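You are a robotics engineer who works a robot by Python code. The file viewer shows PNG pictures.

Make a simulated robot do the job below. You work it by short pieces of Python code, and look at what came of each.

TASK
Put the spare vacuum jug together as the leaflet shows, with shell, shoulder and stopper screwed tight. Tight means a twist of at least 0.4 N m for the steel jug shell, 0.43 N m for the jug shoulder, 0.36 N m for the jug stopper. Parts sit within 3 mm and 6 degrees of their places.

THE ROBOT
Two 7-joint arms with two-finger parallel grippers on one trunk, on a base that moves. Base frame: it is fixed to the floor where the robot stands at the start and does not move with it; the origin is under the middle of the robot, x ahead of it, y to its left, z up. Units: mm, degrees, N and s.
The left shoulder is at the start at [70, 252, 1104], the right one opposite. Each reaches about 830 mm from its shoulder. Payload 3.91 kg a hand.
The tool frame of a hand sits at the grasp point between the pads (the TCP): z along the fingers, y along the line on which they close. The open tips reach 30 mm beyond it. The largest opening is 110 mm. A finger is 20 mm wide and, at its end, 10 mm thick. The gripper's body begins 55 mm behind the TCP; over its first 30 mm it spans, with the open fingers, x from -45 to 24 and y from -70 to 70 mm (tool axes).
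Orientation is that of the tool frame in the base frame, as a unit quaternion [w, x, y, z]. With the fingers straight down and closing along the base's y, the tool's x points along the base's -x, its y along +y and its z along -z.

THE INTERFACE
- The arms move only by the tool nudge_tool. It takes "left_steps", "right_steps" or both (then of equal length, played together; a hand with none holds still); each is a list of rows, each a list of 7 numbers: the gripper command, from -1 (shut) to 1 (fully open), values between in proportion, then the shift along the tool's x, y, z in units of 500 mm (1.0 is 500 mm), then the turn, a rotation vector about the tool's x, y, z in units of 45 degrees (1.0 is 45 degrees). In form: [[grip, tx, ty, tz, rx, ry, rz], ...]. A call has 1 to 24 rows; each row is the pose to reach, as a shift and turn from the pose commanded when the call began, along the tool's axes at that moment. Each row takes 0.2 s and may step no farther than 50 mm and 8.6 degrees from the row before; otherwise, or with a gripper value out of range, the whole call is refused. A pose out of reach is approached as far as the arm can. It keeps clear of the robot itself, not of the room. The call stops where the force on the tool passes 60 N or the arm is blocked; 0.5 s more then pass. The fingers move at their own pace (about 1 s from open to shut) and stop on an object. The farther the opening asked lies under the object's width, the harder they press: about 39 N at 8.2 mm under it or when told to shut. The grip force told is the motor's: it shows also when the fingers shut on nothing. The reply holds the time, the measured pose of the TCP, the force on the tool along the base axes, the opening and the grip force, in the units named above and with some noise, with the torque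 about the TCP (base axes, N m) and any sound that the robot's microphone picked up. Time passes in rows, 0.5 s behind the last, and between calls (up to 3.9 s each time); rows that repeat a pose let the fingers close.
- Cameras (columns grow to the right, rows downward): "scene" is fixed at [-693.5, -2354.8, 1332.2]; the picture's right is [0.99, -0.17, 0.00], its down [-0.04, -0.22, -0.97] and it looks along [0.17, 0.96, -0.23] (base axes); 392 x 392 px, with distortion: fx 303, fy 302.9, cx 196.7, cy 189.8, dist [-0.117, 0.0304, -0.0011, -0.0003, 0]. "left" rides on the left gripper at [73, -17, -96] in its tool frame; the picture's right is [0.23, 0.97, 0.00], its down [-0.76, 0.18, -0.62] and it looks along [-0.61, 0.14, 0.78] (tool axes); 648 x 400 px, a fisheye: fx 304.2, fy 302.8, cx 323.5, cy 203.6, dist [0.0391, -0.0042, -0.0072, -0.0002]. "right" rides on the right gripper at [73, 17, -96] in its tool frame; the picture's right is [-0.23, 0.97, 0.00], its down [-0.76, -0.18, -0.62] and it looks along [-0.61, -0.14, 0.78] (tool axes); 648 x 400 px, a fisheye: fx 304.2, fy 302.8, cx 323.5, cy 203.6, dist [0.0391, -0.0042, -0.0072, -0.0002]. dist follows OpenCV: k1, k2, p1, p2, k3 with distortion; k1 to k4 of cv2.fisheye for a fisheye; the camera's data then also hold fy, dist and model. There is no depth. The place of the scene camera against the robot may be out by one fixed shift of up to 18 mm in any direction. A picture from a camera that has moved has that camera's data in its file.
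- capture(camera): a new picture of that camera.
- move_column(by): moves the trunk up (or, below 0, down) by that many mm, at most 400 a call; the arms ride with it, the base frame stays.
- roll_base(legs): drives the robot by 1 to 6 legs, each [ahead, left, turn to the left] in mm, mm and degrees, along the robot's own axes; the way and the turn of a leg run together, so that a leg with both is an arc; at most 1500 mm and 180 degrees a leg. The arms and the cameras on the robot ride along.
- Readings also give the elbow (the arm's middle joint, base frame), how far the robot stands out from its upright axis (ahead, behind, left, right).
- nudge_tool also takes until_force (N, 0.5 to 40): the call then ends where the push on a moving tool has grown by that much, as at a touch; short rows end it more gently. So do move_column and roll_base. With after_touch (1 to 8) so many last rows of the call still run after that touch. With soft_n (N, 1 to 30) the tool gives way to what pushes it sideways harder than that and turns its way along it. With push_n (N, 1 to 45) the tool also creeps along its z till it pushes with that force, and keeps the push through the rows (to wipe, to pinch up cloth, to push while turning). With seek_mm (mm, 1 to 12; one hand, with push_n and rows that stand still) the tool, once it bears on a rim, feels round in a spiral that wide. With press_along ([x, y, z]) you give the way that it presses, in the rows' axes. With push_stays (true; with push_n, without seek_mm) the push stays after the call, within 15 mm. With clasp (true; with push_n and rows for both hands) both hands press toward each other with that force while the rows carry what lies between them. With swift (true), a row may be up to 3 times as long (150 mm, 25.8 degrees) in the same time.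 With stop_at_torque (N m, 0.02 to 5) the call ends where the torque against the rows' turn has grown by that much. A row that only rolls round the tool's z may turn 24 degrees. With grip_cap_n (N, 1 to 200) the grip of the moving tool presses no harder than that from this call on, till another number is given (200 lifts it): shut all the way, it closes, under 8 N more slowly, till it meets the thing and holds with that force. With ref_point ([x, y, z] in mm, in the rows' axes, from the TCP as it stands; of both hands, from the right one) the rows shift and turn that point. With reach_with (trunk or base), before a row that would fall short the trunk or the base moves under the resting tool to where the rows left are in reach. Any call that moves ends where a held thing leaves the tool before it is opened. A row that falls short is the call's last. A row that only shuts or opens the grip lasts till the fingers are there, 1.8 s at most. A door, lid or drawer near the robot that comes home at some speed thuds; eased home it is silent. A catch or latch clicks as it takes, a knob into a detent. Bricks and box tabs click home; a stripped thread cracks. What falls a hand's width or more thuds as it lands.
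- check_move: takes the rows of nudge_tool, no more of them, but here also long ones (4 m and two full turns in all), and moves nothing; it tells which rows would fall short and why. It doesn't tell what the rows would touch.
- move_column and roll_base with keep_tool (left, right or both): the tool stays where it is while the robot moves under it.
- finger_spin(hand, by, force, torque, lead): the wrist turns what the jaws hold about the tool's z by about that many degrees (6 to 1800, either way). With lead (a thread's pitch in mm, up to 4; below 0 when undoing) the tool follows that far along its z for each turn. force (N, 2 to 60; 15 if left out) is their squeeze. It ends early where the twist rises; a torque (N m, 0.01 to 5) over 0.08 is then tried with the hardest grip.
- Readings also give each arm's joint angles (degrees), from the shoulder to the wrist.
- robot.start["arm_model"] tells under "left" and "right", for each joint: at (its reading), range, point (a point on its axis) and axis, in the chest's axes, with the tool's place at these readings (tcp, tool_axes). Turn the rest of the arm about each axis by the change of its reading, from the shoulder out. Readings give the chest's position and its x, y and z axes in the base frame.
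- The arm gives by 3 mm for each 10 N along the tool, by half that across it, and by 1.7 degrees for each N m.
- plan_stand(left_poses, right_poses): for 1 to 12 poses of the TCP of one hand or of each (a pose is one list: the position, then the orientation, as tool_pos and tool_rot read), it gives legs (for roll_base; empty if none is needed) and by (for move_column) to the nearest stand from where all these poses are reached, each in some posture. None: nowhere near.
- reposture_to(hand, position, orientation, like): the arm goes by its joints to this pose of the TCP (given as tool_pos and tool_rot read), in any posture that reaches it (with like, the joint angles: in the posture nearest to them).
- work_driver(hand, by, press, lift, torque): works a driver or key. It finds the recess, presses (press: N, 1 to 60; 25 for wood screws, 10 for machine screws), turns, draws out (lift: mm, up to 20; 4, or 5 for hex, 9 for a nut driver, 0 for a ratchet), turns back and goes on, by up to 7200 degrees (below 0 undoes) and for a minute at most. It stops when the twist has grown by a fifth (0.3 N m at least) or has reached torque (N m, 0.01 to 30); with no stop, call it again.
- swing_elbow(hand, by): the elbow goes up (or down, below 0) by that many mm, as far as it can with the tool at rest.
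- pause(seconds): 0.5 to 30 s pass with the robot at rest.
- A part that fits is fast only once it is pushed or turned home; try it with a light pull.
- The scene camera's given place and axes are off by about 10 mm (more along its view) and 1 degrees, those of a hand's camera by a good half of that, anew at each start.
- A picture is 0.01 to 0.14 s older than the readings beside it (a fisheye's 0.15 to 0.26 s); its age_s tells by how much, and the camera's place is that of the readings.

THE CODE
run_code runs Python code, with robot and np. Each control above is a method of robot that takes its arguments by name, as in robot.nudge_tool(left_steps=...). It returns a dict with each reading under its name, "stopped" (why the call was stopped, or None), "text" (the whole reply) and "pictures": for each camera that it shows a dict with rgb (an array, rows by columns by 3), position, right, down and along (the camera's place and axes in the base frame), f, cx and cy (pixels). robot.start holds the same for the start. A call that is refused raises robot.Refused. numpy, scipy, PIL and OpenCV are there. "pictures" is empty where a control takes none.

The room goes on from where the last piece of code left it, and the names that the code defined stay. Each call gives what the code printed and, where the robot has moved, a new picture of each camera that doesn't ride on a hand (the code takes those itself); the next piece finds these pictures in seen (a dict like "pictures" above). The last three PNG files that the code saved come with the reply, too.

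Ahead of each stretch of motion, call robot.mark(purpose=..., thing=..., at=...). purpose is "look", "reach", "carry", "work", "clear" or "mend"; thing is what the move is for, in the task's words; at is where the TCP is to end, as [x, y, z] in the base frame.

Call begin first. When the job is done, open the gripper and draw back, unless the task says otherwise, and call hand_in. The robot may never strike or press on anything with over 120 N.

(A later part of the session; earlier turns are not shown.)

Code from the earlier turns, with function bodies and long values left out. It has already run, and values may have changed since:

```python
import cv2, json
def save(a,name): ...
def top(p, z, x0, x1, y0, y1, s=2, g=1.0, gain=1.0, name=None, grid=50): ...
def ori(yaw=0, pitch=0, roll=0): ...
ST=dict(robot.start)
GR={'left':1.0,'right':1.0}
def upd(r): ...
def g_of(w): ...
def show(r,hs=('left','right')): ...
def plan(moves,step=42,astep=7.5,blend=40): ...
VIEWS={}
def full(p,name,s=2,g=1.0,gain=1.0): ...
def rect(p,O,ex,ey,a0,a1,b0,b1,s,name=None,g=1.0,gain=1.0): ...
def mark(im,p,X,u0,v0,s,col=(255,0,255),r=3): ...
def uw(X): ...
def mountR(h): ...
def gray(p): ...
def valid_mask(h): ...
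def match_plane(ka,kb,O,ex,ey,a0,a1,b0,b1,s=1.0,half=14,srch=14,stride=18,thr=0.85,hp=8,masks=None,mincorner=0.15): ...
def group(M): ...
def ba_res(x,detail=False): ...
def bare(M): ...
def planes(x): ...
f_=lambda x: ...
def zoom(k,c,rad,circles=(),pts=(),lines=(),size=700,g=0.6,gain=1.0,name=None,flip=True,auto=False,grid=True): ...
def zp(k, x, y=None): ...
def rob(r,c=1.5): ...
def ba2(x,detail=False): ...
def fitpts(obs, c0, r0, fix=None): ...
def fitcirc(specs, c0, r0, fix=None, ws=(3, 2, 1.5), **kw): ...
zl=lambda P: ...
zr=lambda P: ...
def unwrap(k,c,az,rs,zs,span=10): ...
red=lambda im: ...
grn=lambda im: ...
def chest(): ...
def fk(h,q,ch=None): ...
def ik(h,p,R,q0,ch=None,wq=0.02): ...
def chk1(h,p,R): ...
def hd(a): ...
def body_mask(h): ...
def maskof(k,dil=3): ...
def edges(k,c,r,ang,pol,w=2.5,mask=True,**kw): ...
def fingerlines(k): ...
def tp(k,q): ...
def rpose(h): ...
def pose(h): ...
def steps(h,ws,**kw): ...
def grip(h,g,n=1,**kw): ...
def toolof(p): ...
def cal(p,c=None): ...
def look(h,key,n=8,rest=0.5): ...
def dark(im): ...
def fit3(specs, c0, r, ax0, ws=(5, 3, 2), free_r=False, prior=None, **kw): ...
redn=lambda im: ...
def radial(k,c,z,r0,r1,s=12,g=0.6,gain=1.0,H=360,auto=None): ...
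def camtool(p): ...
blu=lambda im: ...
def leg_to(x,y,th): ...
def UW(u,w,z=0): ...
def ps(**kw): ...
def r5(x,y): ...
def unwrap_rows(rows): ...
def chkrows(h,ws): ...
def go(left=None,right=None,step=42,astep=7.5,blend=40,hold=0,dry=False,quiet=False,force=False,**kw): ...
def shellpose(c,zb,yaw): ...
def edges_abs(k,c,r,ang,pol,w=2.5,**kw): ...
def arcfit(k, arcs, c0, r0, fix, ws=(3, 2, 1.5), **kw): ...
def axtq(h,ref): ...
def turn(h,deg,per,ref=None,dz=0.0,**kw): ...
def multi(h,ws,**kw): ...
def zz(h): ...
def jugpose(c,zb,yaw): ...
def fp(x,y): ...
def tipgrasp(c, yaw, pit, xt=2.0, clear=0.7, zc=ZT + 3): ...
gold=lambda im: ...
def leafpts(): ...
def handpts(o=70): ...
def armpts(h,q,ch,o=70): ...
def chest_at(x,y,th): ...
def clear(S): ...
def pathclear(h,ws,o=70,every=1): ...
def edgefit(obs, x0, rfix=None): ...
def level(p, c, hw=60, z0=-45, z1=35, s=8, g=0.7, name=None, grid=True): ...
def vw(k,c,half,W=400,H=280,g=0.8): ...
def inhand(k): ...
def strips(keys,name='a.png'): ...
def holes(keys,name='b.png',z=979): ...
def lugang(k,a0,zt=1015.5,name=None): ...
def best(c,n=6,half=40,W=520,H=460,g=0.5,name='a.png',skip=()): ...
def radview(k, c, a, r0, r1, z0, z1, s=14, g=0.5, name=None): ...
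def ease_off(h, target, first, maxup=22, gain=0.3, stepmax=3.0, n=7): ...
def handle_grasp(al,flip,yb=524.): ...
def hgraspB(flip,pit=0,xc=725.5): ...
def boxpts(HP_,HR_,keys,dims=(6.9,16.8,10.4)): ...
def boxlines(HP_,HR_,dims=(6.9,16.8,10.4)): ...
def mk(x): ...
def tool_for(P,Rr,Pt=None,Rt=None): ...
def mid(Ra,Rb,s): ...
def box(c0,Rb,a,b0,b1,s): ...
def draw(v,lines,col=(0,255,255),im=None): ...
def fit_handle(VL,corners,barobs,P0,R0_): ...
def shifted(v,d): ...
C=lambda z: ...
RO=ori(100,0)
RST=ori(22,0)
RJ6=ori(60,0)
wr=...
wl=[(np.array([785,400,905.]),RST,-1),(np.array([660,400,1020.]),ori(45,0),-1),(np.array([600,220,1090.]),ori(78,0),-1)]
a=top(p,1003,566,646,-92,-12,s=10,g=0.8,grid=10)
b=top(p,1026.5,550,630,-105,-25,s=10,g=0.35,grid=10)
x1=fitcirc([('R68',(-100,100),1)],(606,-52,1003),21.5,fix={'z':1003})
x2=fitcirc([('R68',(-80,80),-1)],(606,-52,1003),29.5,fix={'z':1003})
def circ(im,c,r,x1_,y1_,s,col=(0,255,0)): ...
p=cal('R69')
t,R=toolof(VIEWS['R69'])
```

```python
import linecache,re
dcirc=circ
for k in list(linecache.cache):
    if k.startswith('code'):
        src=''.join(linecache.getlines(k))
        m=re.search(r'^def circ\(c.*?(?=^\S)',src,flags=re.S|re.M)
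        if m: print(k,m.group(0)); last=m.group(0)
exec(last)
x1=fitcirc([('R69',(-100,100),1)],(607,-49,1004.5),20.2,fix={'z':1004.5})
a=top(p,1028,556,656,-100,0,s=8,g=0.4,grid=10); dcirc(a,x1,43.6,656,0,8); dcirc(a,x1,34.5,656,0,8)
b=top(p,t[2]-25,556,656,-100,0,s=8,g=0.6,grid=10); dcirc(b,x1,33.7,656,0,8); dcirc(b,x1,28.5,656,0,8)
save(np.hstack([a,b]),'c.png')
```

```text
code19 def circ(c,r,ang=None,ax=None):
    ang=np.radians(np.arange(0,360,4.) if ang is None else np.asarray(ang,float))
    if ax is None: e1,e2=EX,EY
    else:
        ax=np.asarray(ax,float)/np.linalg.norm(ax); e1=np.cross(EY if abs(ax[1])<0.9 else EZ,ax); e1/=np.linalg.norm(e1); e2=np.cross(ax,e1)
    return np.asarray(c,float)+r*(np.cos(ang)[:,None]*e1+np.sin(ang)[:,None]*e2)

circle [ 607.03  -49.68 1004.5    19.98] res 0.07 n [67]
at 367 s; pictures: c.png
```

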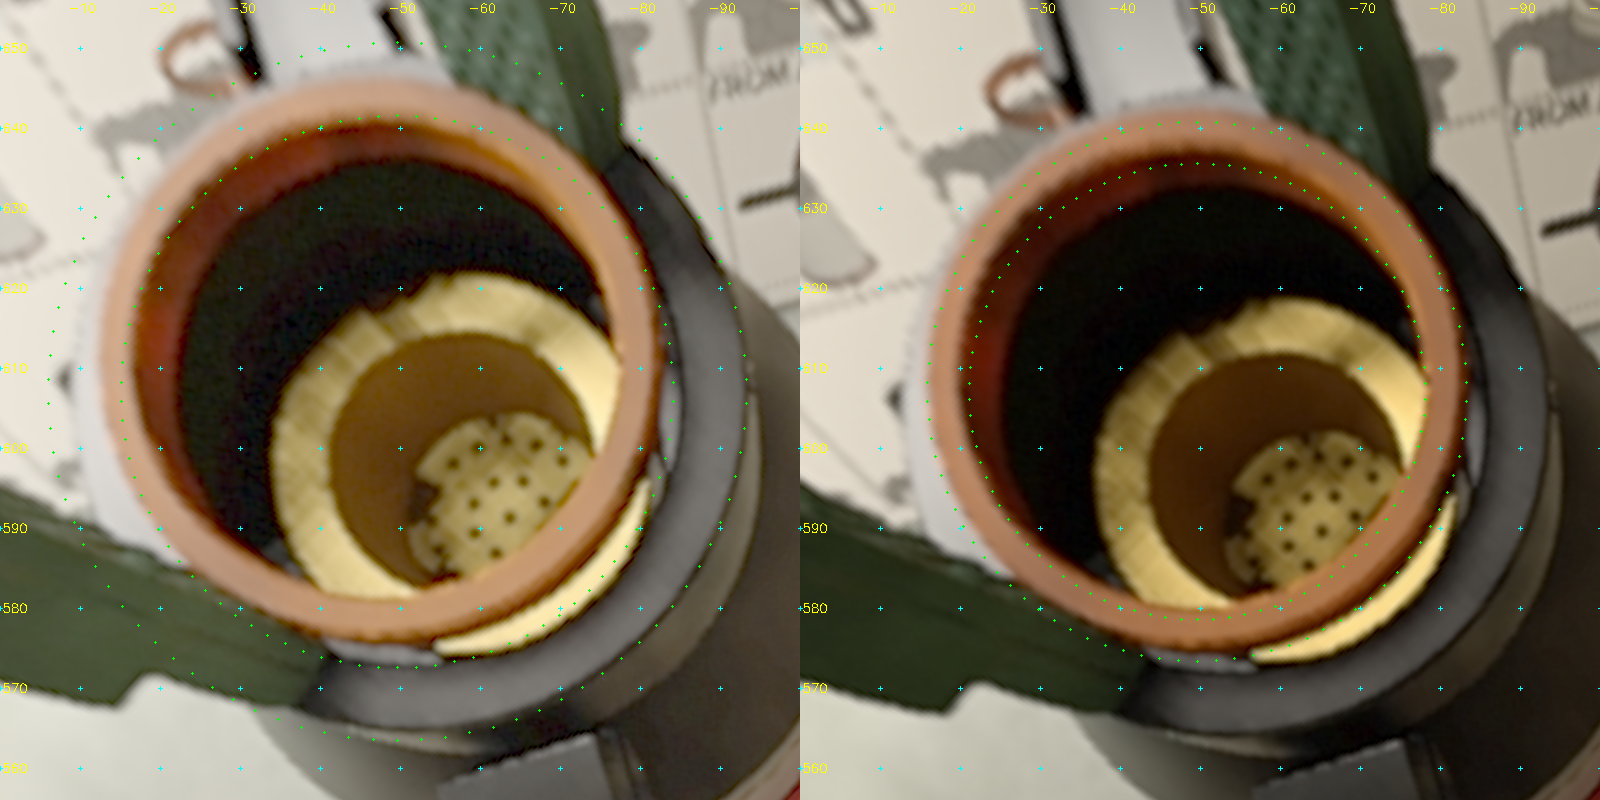

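```python
t,R=rpose('right'); q=t+np.array([-1.3,-0.6,-1.3])
r=steps('right',[(q,RJ6,-1),(q,RJ6,-1),(q,RJ6,g_of(70)),(q,RJ6,g_of(76)),(q,RJ6,g_of(76))])
look('right','R70'); p=cal('R70'); t,R=toolof(VIEWS['R70']); print(t)
full(p,'a.png',g=0.6)
a=top(p,1010,556,656,-100,0,s=8,g=0.5,grid=10); dcirc(a,(607,-49.7),33.7,656,0,8); dcirc(a,(607,-49.7),28.5,656,0,8); save(a,'b.png')
```

```text
t 368.0 stopped: None
  right [607.7, -50.7, 1058.0] z [0.001, -0.002, -1.0] yaw 59.9 F [0.0, -2.0, 2.5] T [-0.02, 0.07, 0.01] open 76.3 gf 0.0 
     q [142.2, 17.7, -95.5, 94.7, 112.2, -90.1, 17.2] elb [511.3, -346.1, 1239.8]
  >> right joints allow a turn about the tool's z of: [170.0, -190.0]
  >> stops so far: 2
[ 607.8  -50.7 1058. ]
at 369 s; pictures: scene, a.png, b.png
```

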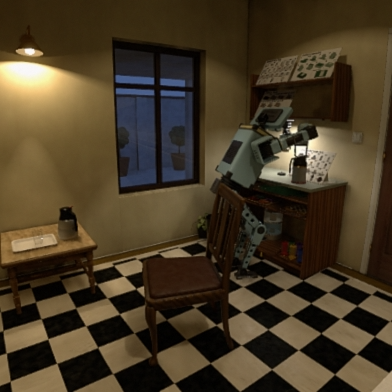

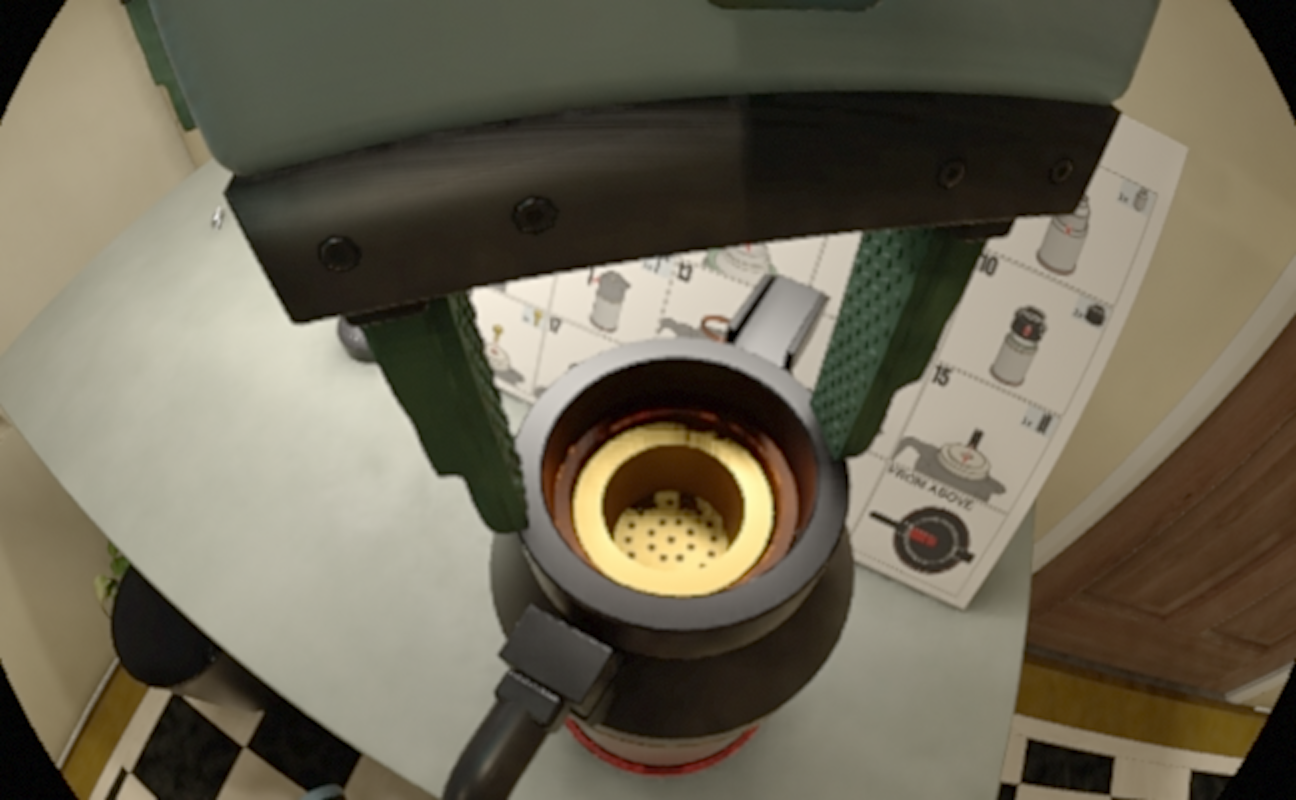

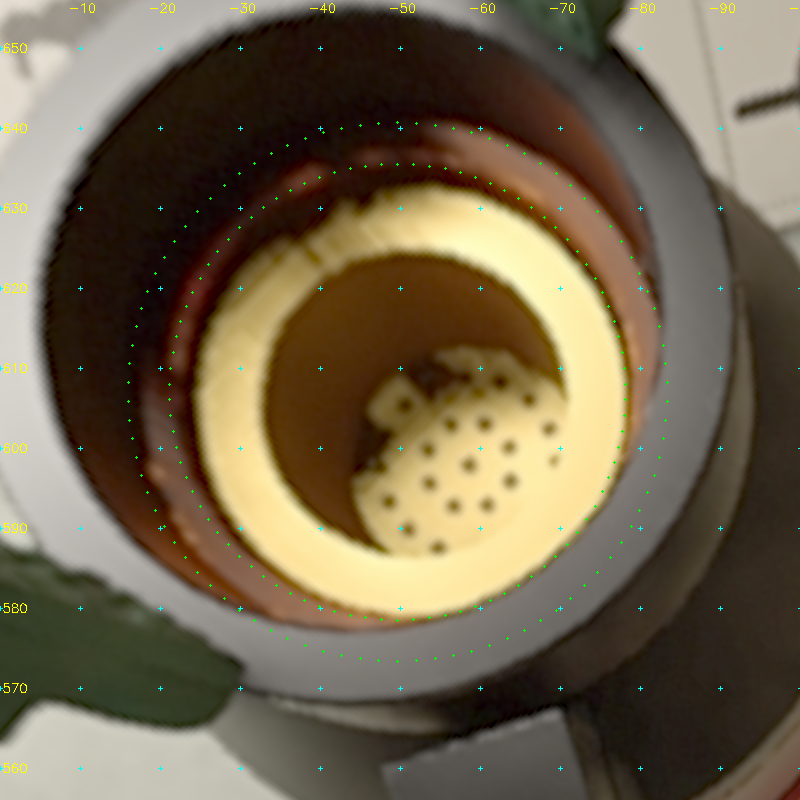

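```python
robot.mark(purpose='carry',thing='jug stopper',at=[605.5,-51.5,1089])
t,R=rpose('right')
wr=[(t+np.array([0,0,22.]),RJ6,g_of(80)),(np.array([635,-150,1080.]),ori(90,25),g_of(88)),(np.array([647,-195,1043.]),ori(112,52),g_of(88))]
RSJ=ori(80,0)
wl=[(np.array([603,60,1093.]),RSJ,-1),(np.array([605.5,-51.5,1089.]),RSJ,-1)]
out,N=plan({'left':wl,'right':wr},32,7.5,30)
for i in range(N): print(out['left'][i][0].round(),out['right'][i][0].round(),round(np.linalg.norm(out['left'][i][0]-out['right'][i][0])))
go(left=wl,right=wr,step=32,blend=30,dry=True);
```

```text
[ 599.  206. 1090.] [ 608.  -52. 1074.] 260
[ 599.  181. 1090.] [ 612.  -68. 1079.] 249
[ 600.  155. 1091.] [ 617.  -85. 1080.] 241
[ 601.  130. 1091.] [ 622. -104. 1080.] 235
[ 602.  104. 1092.] [ 628. -123. 1080.] 229
[ 602.   78. 1093.] [ 633. -142. 1077.] 223
[ 603.   52. 1092.] [ 636. -155. 1073.] 211
[ 604.   27. 1092.] [ 639. -165. 1067.] 197
[ 604.    1. 1091.] [ 642. -175. 1059.] 183
[ 605.  -25. 1090.] [ 644. -185. 1051.] 169
[ 605.  -43. 1089.] [ 646. -192. 1046.] 161
[ 606.  -52. 1089.] [ 647. -195. 1043.] 156
12 rows: every row is in reach
at 369 s; pictures: scene
```

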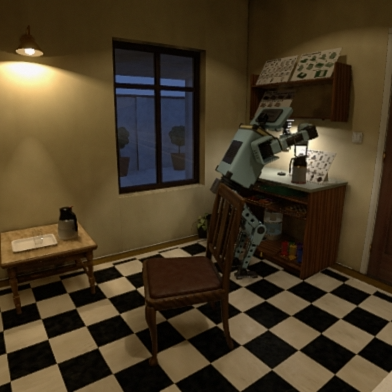

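```python
r=go(left=wl,right=wr,step=32,blend=30)
look('left','L76'); look('right','R71',rest=0)
full(cal('L76'),'a.png',g=0.8); full(cal('R71'),'b.png',g=0.6)
t,R=toolof(VIEWS['L76']); print(t)
level(cal('R71'),np.array([607,-50.,1030]),hw=70,z0=-30,z1=50,s=10,g=0.55,name='c.png');
```

```text
t 371.4 stopped: None
  left [608.7, -49.5, 1089.8] z [0.002, 0.004, -1.0] yaw 80.3 F [0.5, -0.3, -1.4] T [-0.01, -0.03, -0.02] open 77.5 gf 39.2 
     q [149.4, 5.1, -100.4, 81.8, 121.0, -88.0, 152.5] elb [489.8, 233.5, 1275.4]
  right [646.5, -194.6, 1041.3] z [-0.292, 0.735, -0.612] yaw 111.7 F [0.4, -0.3, -0.2] T [-0.05, 0.0, 0.0] open 87.9 gf 0.0 
     q [113.1, 49.1, -73.5, 89.0, 135.1, -83.4, -69.3] elb [450.3, -503.9, 1095.8]
  >> left joints allow a turn about the tool's z of: [330.0, -30.0]
  >> right joints allow a turn about the tool's z of: [260.0, -110.0]
  >> stops so far: 2
[ 608.5  -49.2 1089.5]
right = [ 0.97  0.22 -0.  ]
at 372 s; pictures: scene, a.png, b.png, c.png
```

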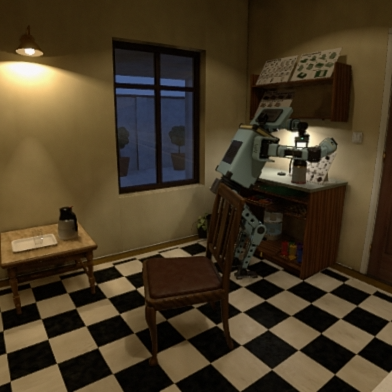

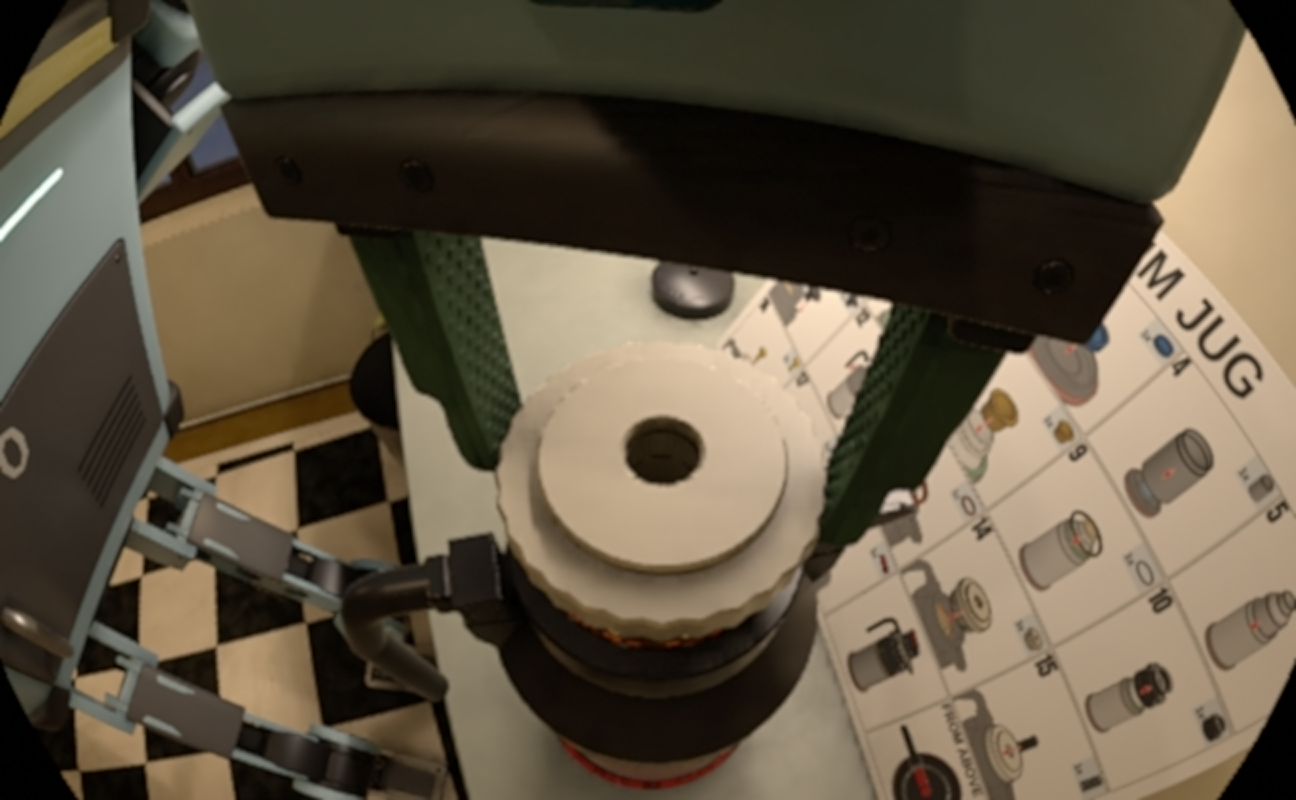

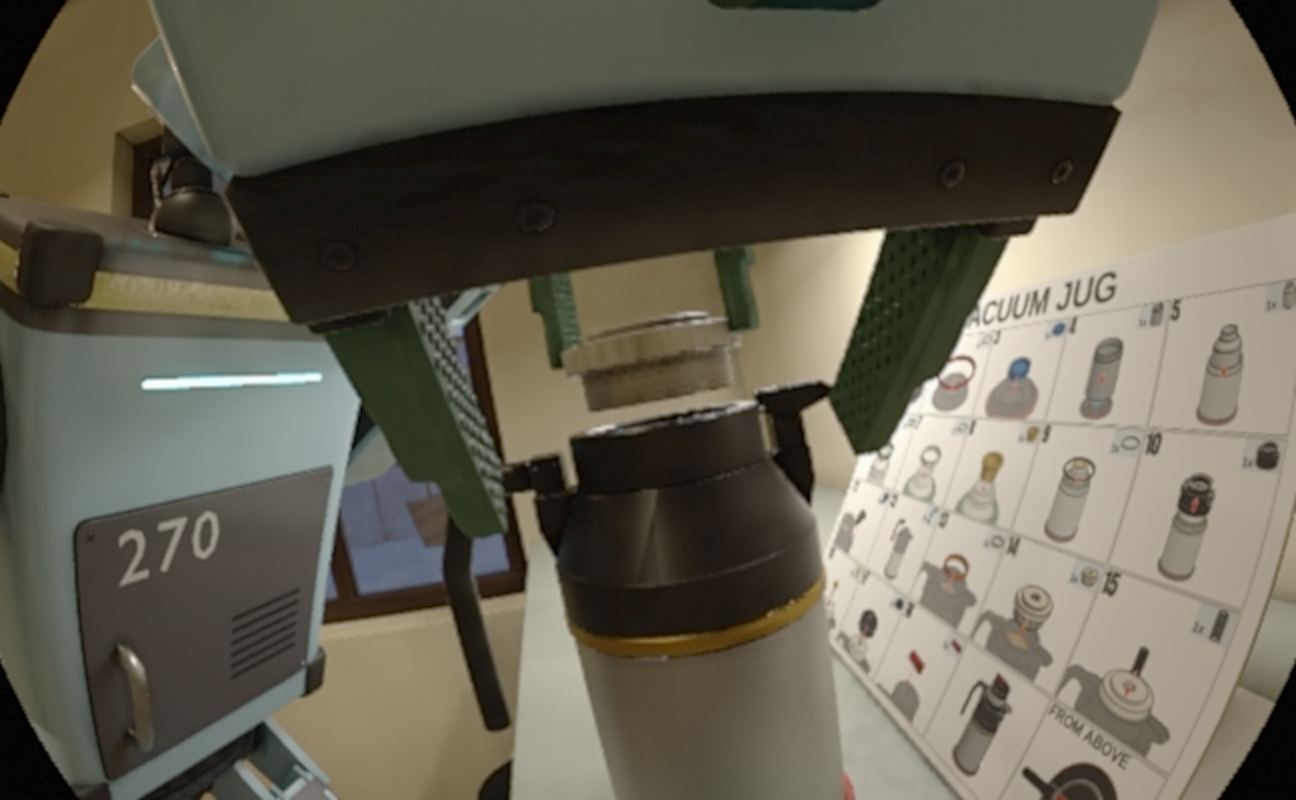

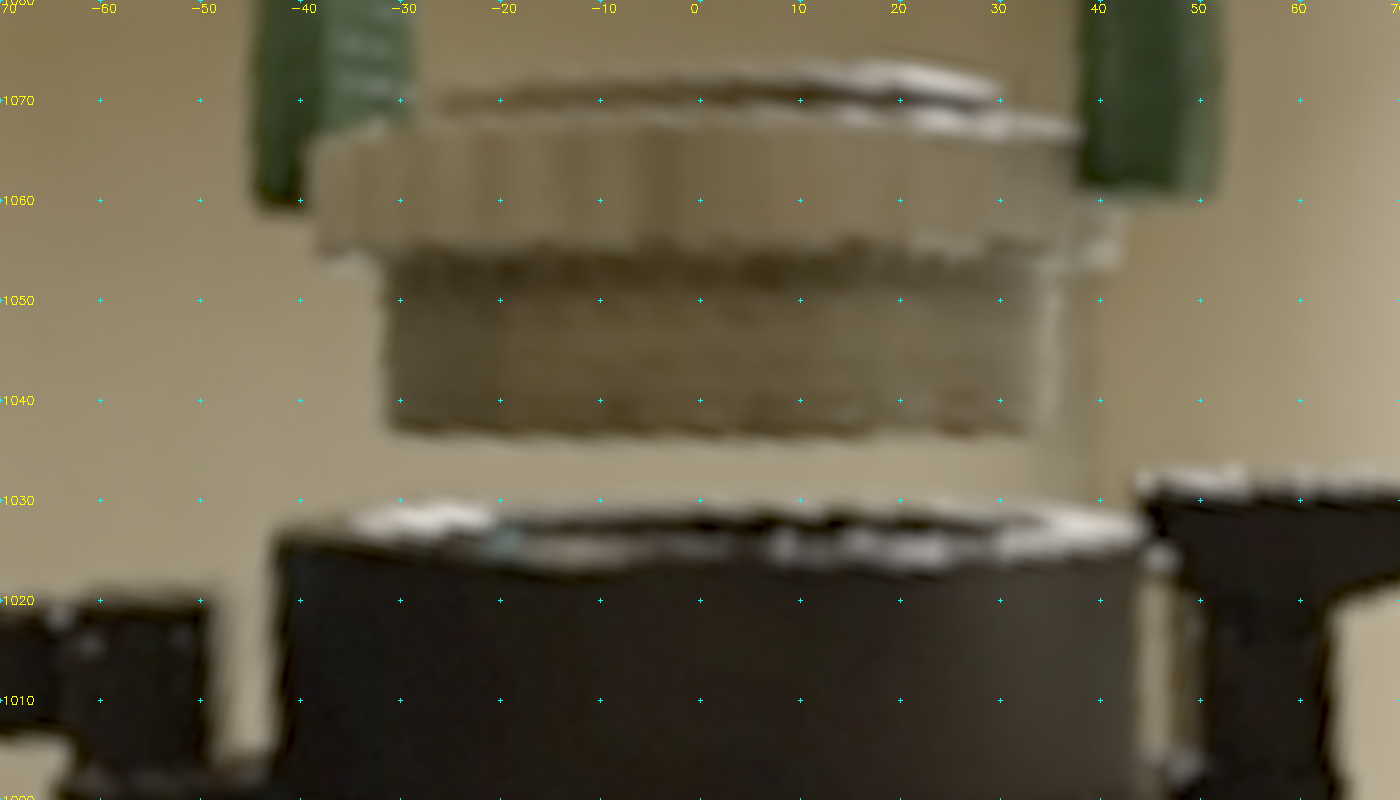

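```python
p=cal('L76')
xs=fitcirc([('L76',(100,260),-1)],(608.5,-49.2,1089.5-20.7),28.4,fix={'z':1089.5-20.7})
a=top(p,1026.5,550,660,-110,-30,s=10,g=0.35,grid=10)
dcirc(a,(606,-52),43,660,-30,10); dcirc(a,(606,-52),34.5,660,-30,10)
save(a,'a.png')
xn=fitcirc([('L76',(140,220),1)],(606,-52,1026.5),43,fix={'z':1026.5,'r':43.2},ws=(2,1.5))
```

```text
circle [ 608.41  -48.03 1068.8    28.34] res 0.04 n [54]
circle [ 605.46  -51.35 1026.5    43.2 ] res 0.29 n [15]
at 372 s; pictures: a.png
```

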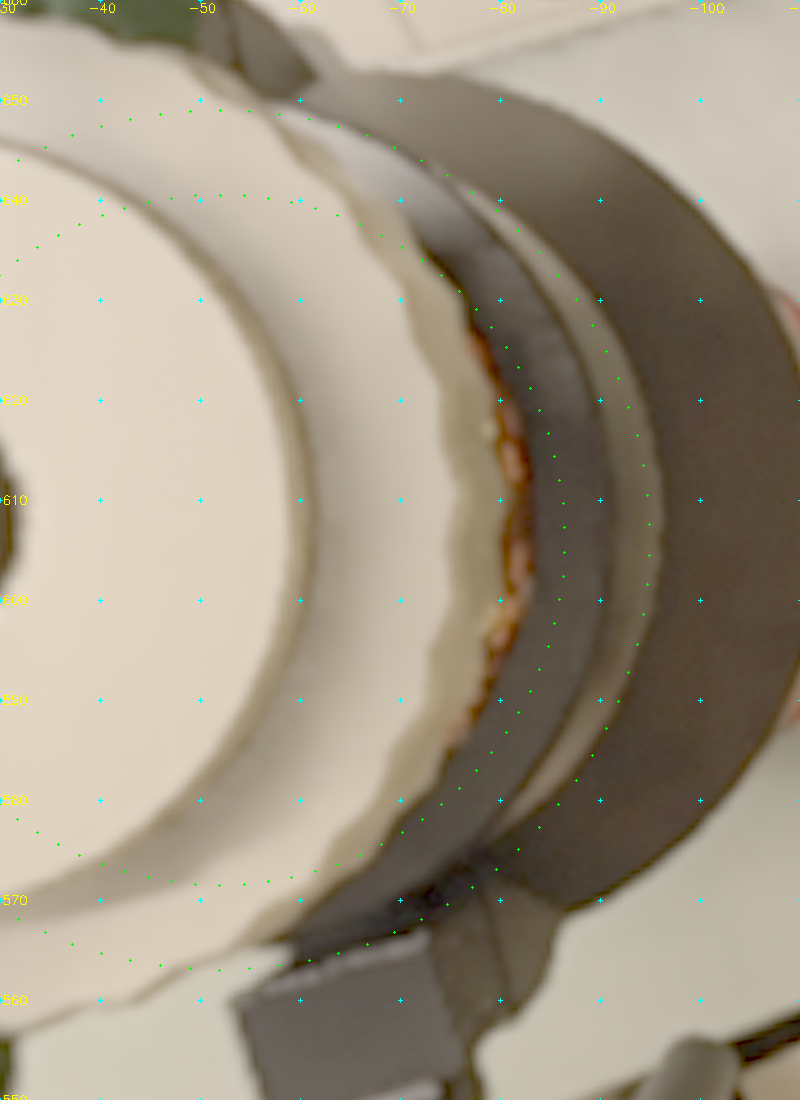

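```python
robot.mark(purpose='carry',thing='jug stopper',at=[607.5,-49.8,1070])
t,R=rpose('left'); q=t+np.array([-1.1,-0.6,0])
r=steps('left',[(q+np.array([0,0,-d]),RSJ) for d in (3,7,11,14,17,20,22,24)],until_force=4)
look('right','R72'); 
level(cal('R72'),np.array([607,-50.,1030]),hw=70,z0=-30,z1=50,s=10,g=0.55,name='c.png'); print(ST['left_tool_pos'],ST['left_ft_force'],cal('R72')['position'])
```

```text
t 374.1 stopped: stopped in row 8 (left hand): the force on the tool changed by as much as was asked; the commanded pose now lies on the row's line, as far along as the tool got
  left [608.0, -51.8, 1068.7] z [-0.0, -0.003, -1.0] yaw 80.3 F [-0.9, 3.3, 1.1] T [-0.01, -0.02, -0.01] open 77.4 gf 38.1 
     q [147.6, 5.6, -101.1, 84.0, 119.4, -85.7, 153.7] elb [493.3, 235.8, 1268.2]
  >> left joints allow a turn about the tool's z of: [330.0, -30.0]
  >> stops so far: 2
  >> stopped in row 8 (left hand): the force on the tool changed by as much as was asked; the commanded pose now lies on the row's line, as far along as the tool got
right = [ 0.97  0.22 -0.  ]
[608.1, -51.9, 1068.7] [-0.8, 2.6, 0.7] [ 668.34 -316.89 1042.3 ]
at 375 s; pictures: scene, c.png
```

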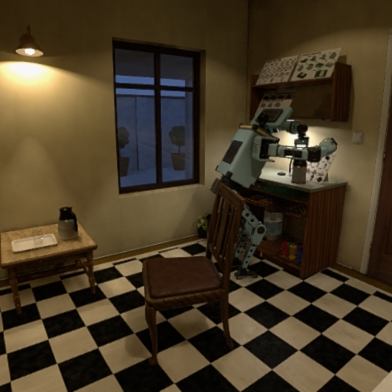

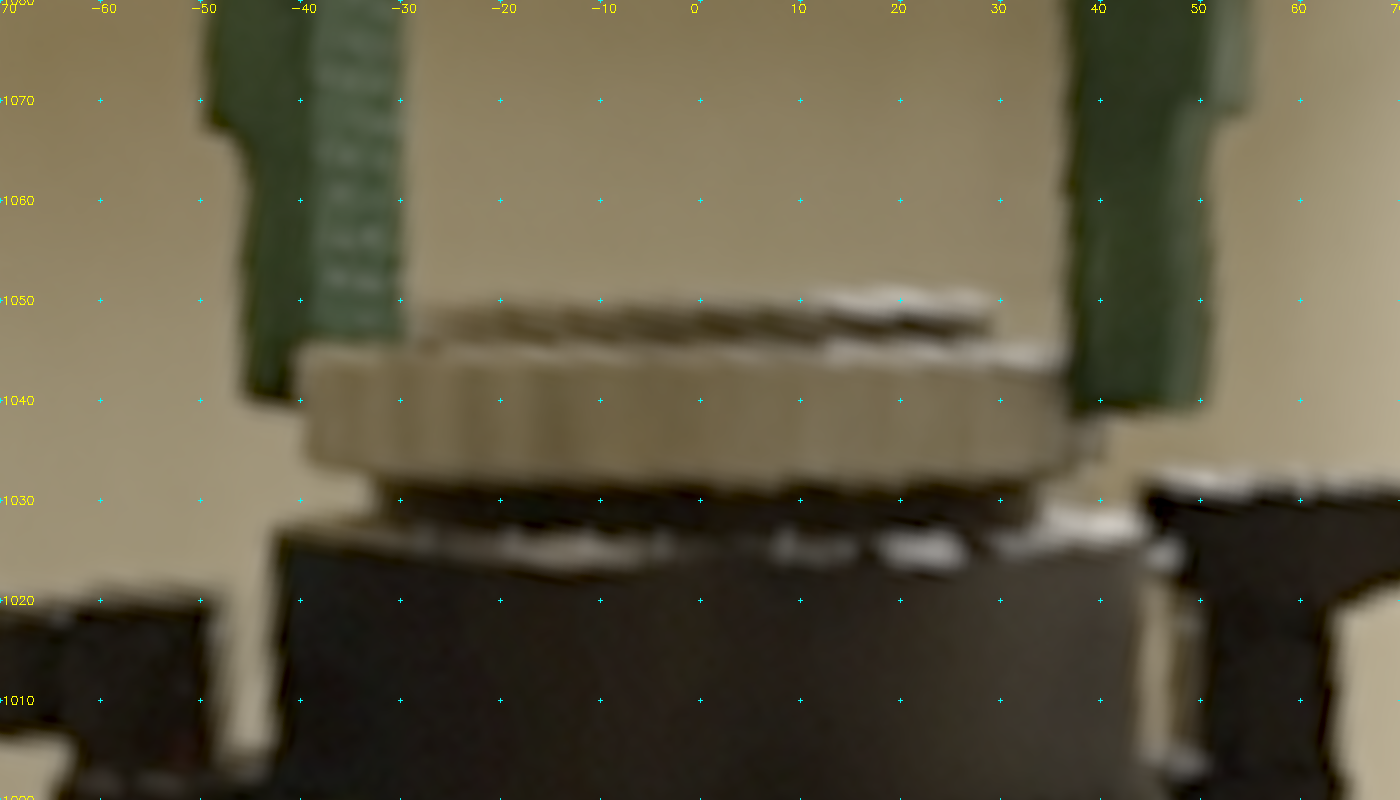

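```python
look('left','L77',rest=0); t,R=toolof(VIEWS['L77'])
for k in ('L74','L75','L76','L77'):
    t,R=toolof(VIEWS[k]); c=t+R@np.array([0,0,20.7])
    try:
        x=fitcirc([(k,(100,260),-1)],c,28.4,fix={'z':c[2]}); x2=fitcirc([(k,(0,360),1)],c,8.4,fix={'z':c[2]})
        print(k,R.T@(x[:3]-t),R.T@(x2[:3]-t))
    except Exception as e: print(k,e)
```

```text
circle [788.85 396.33 831.5   28.3 ] res 0.09 n [45]
circle [788.61 396.49 831.5    8.27] res 0.26 n [98]
L74 [ 0.16 -0.12 20.7 ] [ 0.32  0.11 20.7 ]
circle [ 598.33  221.39 1068.7    28.54] res 0.08 n [51]
circle [ 598.29  220.78 1068.7     8.66] res 0.08 n [112]
L75 [-1.21  0.26 20.7 ] [-0.6   0.17 20.7 ]
circle [ 608.41  -48.03 1068.8    28.34] res 0.04 n [54]
circle [ 608.52  -48.43 1068.8     8.68] res 0.09 n [75]
L76 [-1.05  0.3  20.7 ] [-0.68  0.12 20.7 ]
circle [ 607.97  -50.88 1048.     28.33] res 0.05 n [54]
circle [ 608.12  -51.27 1048.      8.72] res 0.05 n [73]
L77 [-1.04  0.3  20.7 ] [-0.68  0.08 20.7 ]
at 375 s; pictures: none, as the robot has not moved
```

```python
robot.mark(purpose='work',thing='jug stopper',at=[607.5,-51,1065])
refT=np.array([-0.7,0.1,0])
r=turn('left',312,20,ref=refT,push_n=12,stop_at_torque=0.35)
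look('right','R73'); look('left','L78',rest=0)
level(cal('R73'),np.array([607,-50.,1030]),hw=70,z0=-30,z1=50,s=10,g=0.55,name='c.png'); print(ST['left_tool_pos'],ST['left_ft_force'],ST['left_wrist_torque'])
full(cal('L78'),'a.png',g=0.8)
```

```text
t 378.7 stopped: None
  left [608.3, -50.1, 1064.2] z [-0.002, 0.001, -1.0] yaw 128.4 F [-1.8, 3.4, 10.9] T [0.06, 0.1, 0.1] open 77.4 gf 38.4 
     q [124.2, 3.9, -71.3, 83.9, 93.4, -109.5, -151.1] elb [530.6, 229.6, 1150.6]
  >> left joints allow a turn about the tool's z of: [20.0, -340.0]
  >> stops so far: 2
   axis at [ 607.79  -49.61 1064.2 ] twist 0.101
right = [ 0.97  0.22 -0.  ]
[608.3, -50.1, 1064.2] [-1.4, 3.3, 10.7] [0.05, 0.1, 0.04]
at 379 s; pictures: scene, c.png, a.png
```

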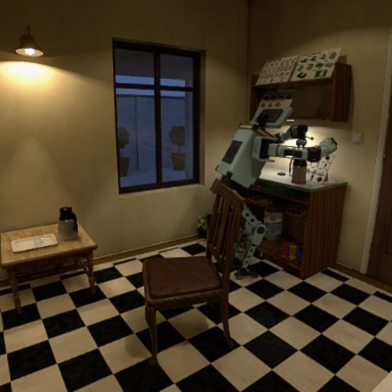

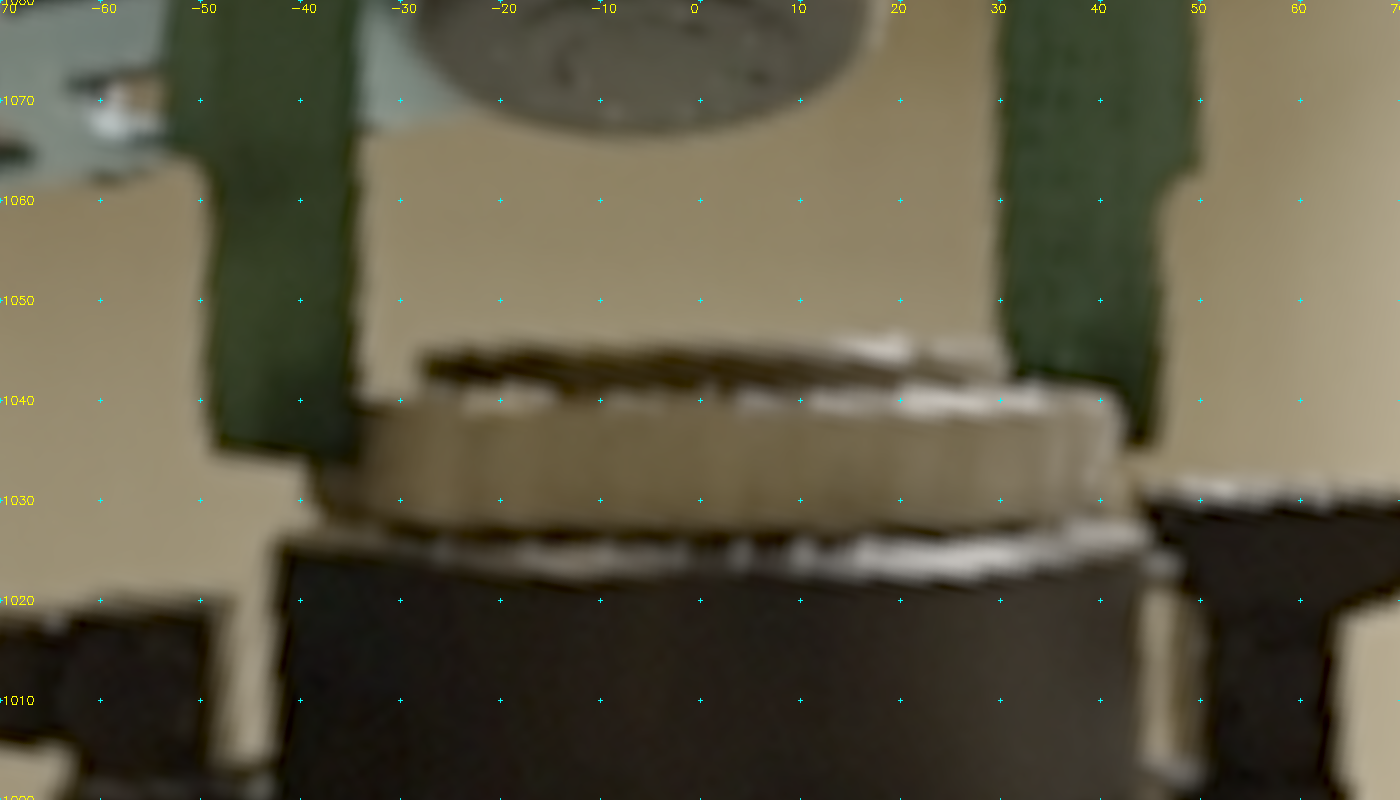

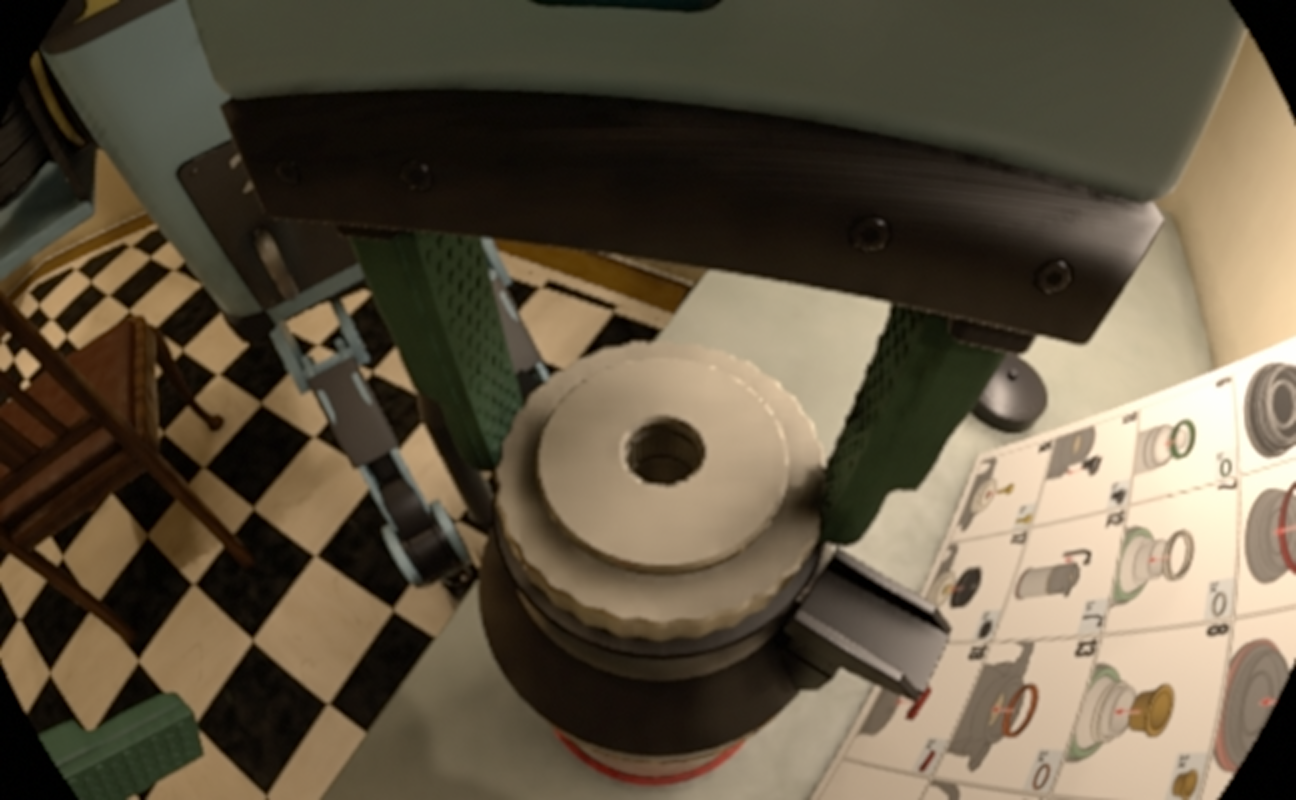

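```python
robot.mark(purpose='work',thing='jug stopper',at=[607.8,-49.6,1070])
sx=-0.7/500
rows=[[-1,0,0,-3.5/500,0,0,0],[g_of(84),0,0,-7/500,0,0,0],[g_of(84),sx,0,-13/500,0,0,-8/45]]
for i in range(1,10):
    rows.append([g_of(max(64,84-4*i)),sx,0,-13/500,0,0,-(8+23*i)/45])
rows=unwrap_rows(rows)
print(robot.check_move(left_steps=rows)['text'])
r=upd(robot.nudge_tool(left_steps=rows)); GR['left']=rows[-1][0]; show(r,('left',))
look('left','L79'); look('right','R74',rest=0)
t,R=toolof(VIEWS['L79']); 
x=fitcirc([('L79',(0,360),1)],(607.8,-49.6,1043.5),8.6,fix={'z':1043.5}); print(t,R.T@(x[:3]-t))
level(cal('R74'),np.array([607,-50.,1030]),hw=70,z0=-30,z1=50,s=10,g=0.55,name='c.png');
```

```text
every row is in reach
t 382.1 stopped: None
  left [607.4, -52.1, 1074.0] z [-0.002, 0.002, -1.0] yaw -16.7 F [-0.1, -0.2, 0.0] T [-0.02, -0.03, 0.02] open 64.3 gf 0.0 
     q [148.6, 5.3, -101.4, 83.4, 120.2, -86.1, 56.2] elb [495.0, 235.8, 1271.1]
  >> left joints allow a turn about the tool's z of: [230.0, -130.0]
  >> stops so far: 2
circle [ 609.16  -51.07 1043.5     9.15] res 0.2 n [112]
[ 607.6  -52.1 1074. ] [-1.19  1.37 30.5 ]
right = [ 0.97  0.22 -0.  ]
at 383 s; pictures: scene, c.png
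```

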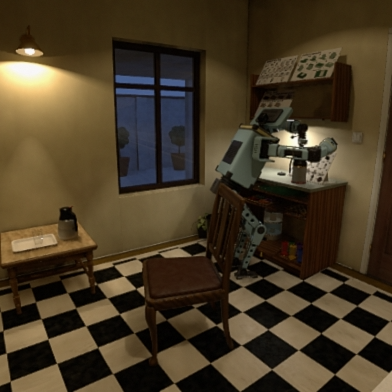

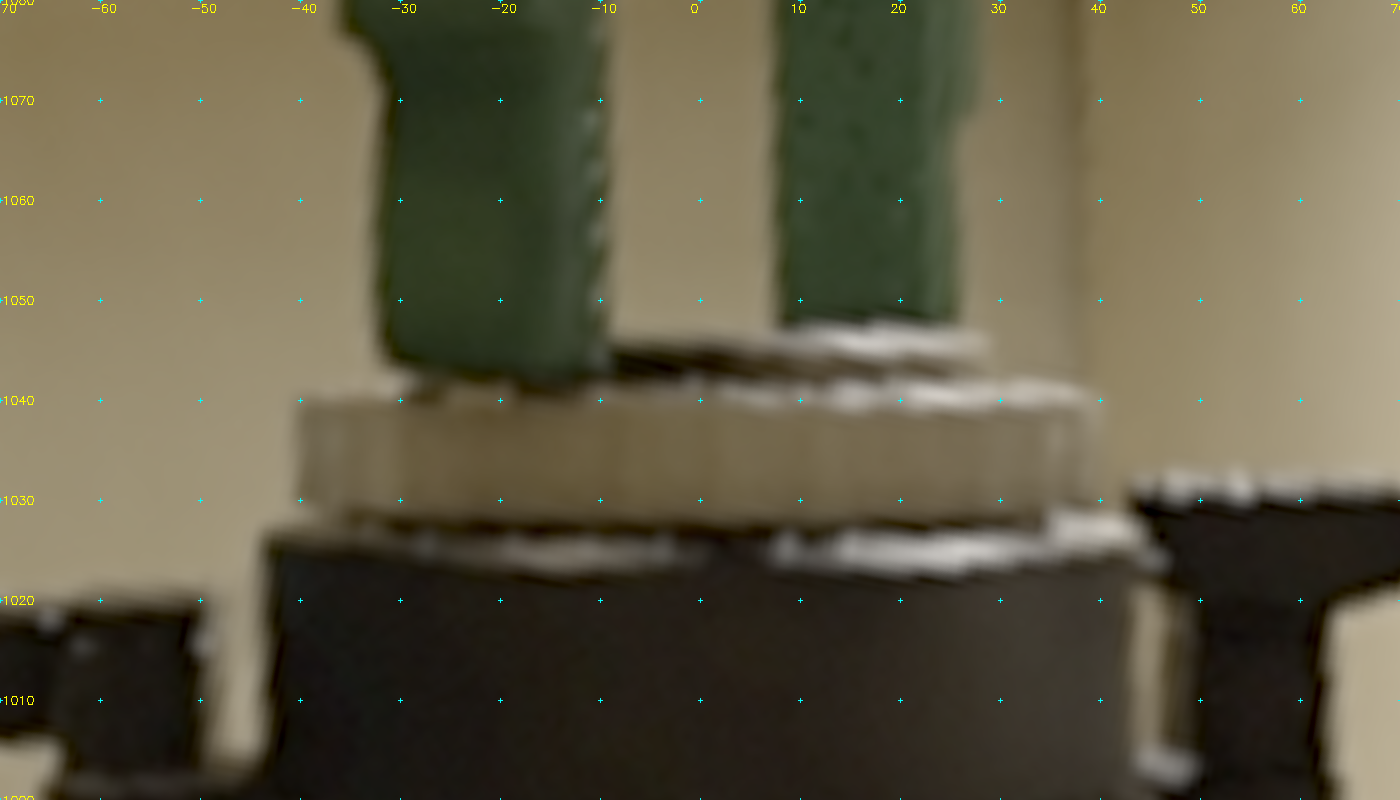

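```python
x=fitcirc([('L79',(100,260),-1)],(608.5,-51,1044.5),28.35,fix={'z':1044.5}); print(R.T@(x[:3]-t))
a=top(cal('L79'),1044.5,560,660,-100,0,s=8,g=0.9,grid=10); dcirc(a,x,28.35,660,0,8); dcirc(a,x,8.6,660,0,8); save(a,'a.png')
```

```text
circle [ 608.18  -51.06 1044.5    28.7 ] res 0.16 n [51]
[-0.26  1.09 29.5 ]
at 383 s; pictures: a.png
```

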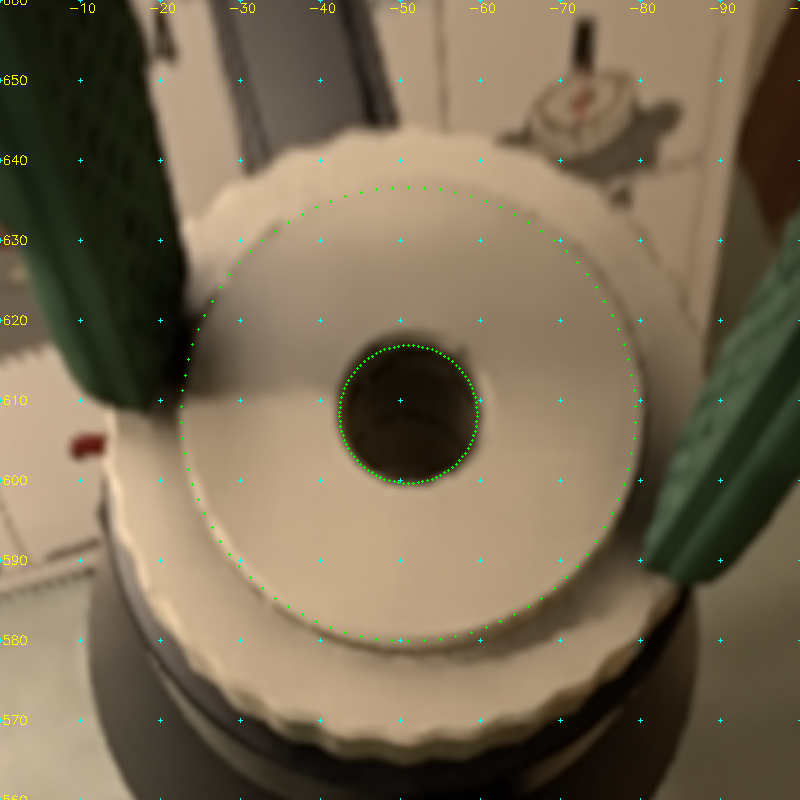

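```python
g=GR['left']; sx,sy=-0.5/500,1.0/500
rows=[[g,sx,sy,d/500,0,0,0] for d in (1.5,3,4.5,6,7.5)]
rows+=[[-1,sx,sy,7.5/500,0,0,0]]*2
r=upd(robot.nudge_tool(left_steps=rows,until_force=2.5,after_touch=2)); show(r,('left',))
GR['left']=-1
```

```text
t 384.3 stopped: None
  left [607.9, -51.6, 1070.8] z [0.001, 0.004, -1.0] yaw -17.1 F [-0.4, 0.0, -0.5] T [-0.01, 0.03, -0.01] open 56.2 gf 38.9 
     q [148.4, 5.3, -101.4, 83.4, 120.0, -86.0, 55.9] elb [494.9, 233.8, 1270.9]
  >> left joints allow a turn about the tool's z of: [230.0, -130.0]
  >> a touch in row 3; it went on from row 6
  >> stops so far: 2
at 384 s; pictures: scene
```

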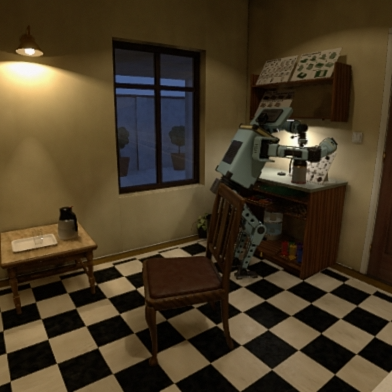

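```python
r=turn('left',198,9,push_n=28,stop_at_torque=0.35)
look('right','R75'); 
level(cal('R75'),np.array([607,-50.,1030]),hw=70,z0=-30,z1=50,s=10,g=0.55,name='c.png'); print(ST['left_tool_pos'],ST['left_ft_force'],ST['left_wrist_torque'])
look('left','L80',rest=0); full(cal('L80'),'a.png',g=0.8)
```

```text
t 388.5 stopped: stopped in row 19 (left hand): the torque grew by the amount asked; the commanded pose is now the measured one
  left [608.4, -50.5, 1069.3] z [0.0, -0.002, -1.0] yaw -166.6 F [2.2, -0.8, 1.2] T [0.03, -0.01, -0.1] open 56.2 gf 38.6 
     q [132.3, 5.7, -80.6, 83.5, 102.1, -101.8, -87.4] elb [522.6, 238.7, 1191.6]
  >> left joints allow a turn about the tool's z of: [80.0, -280.0]
  >> stops so far: 2
  >> stopped in row 19 (left hand): the torque grew by the amount asked; the commanded pose is now the measured one
   axis at [ 608.4  -50.5 1069.3] twist -0.1
right = [ 0.97  0.22 -0.  ]
[608.5, -50.6, 1069.3] [1.4, -1.0, 3.2] [0.05, 0.02, -0.05]
at 389 s; pictures: scene, c.png, a.png
```

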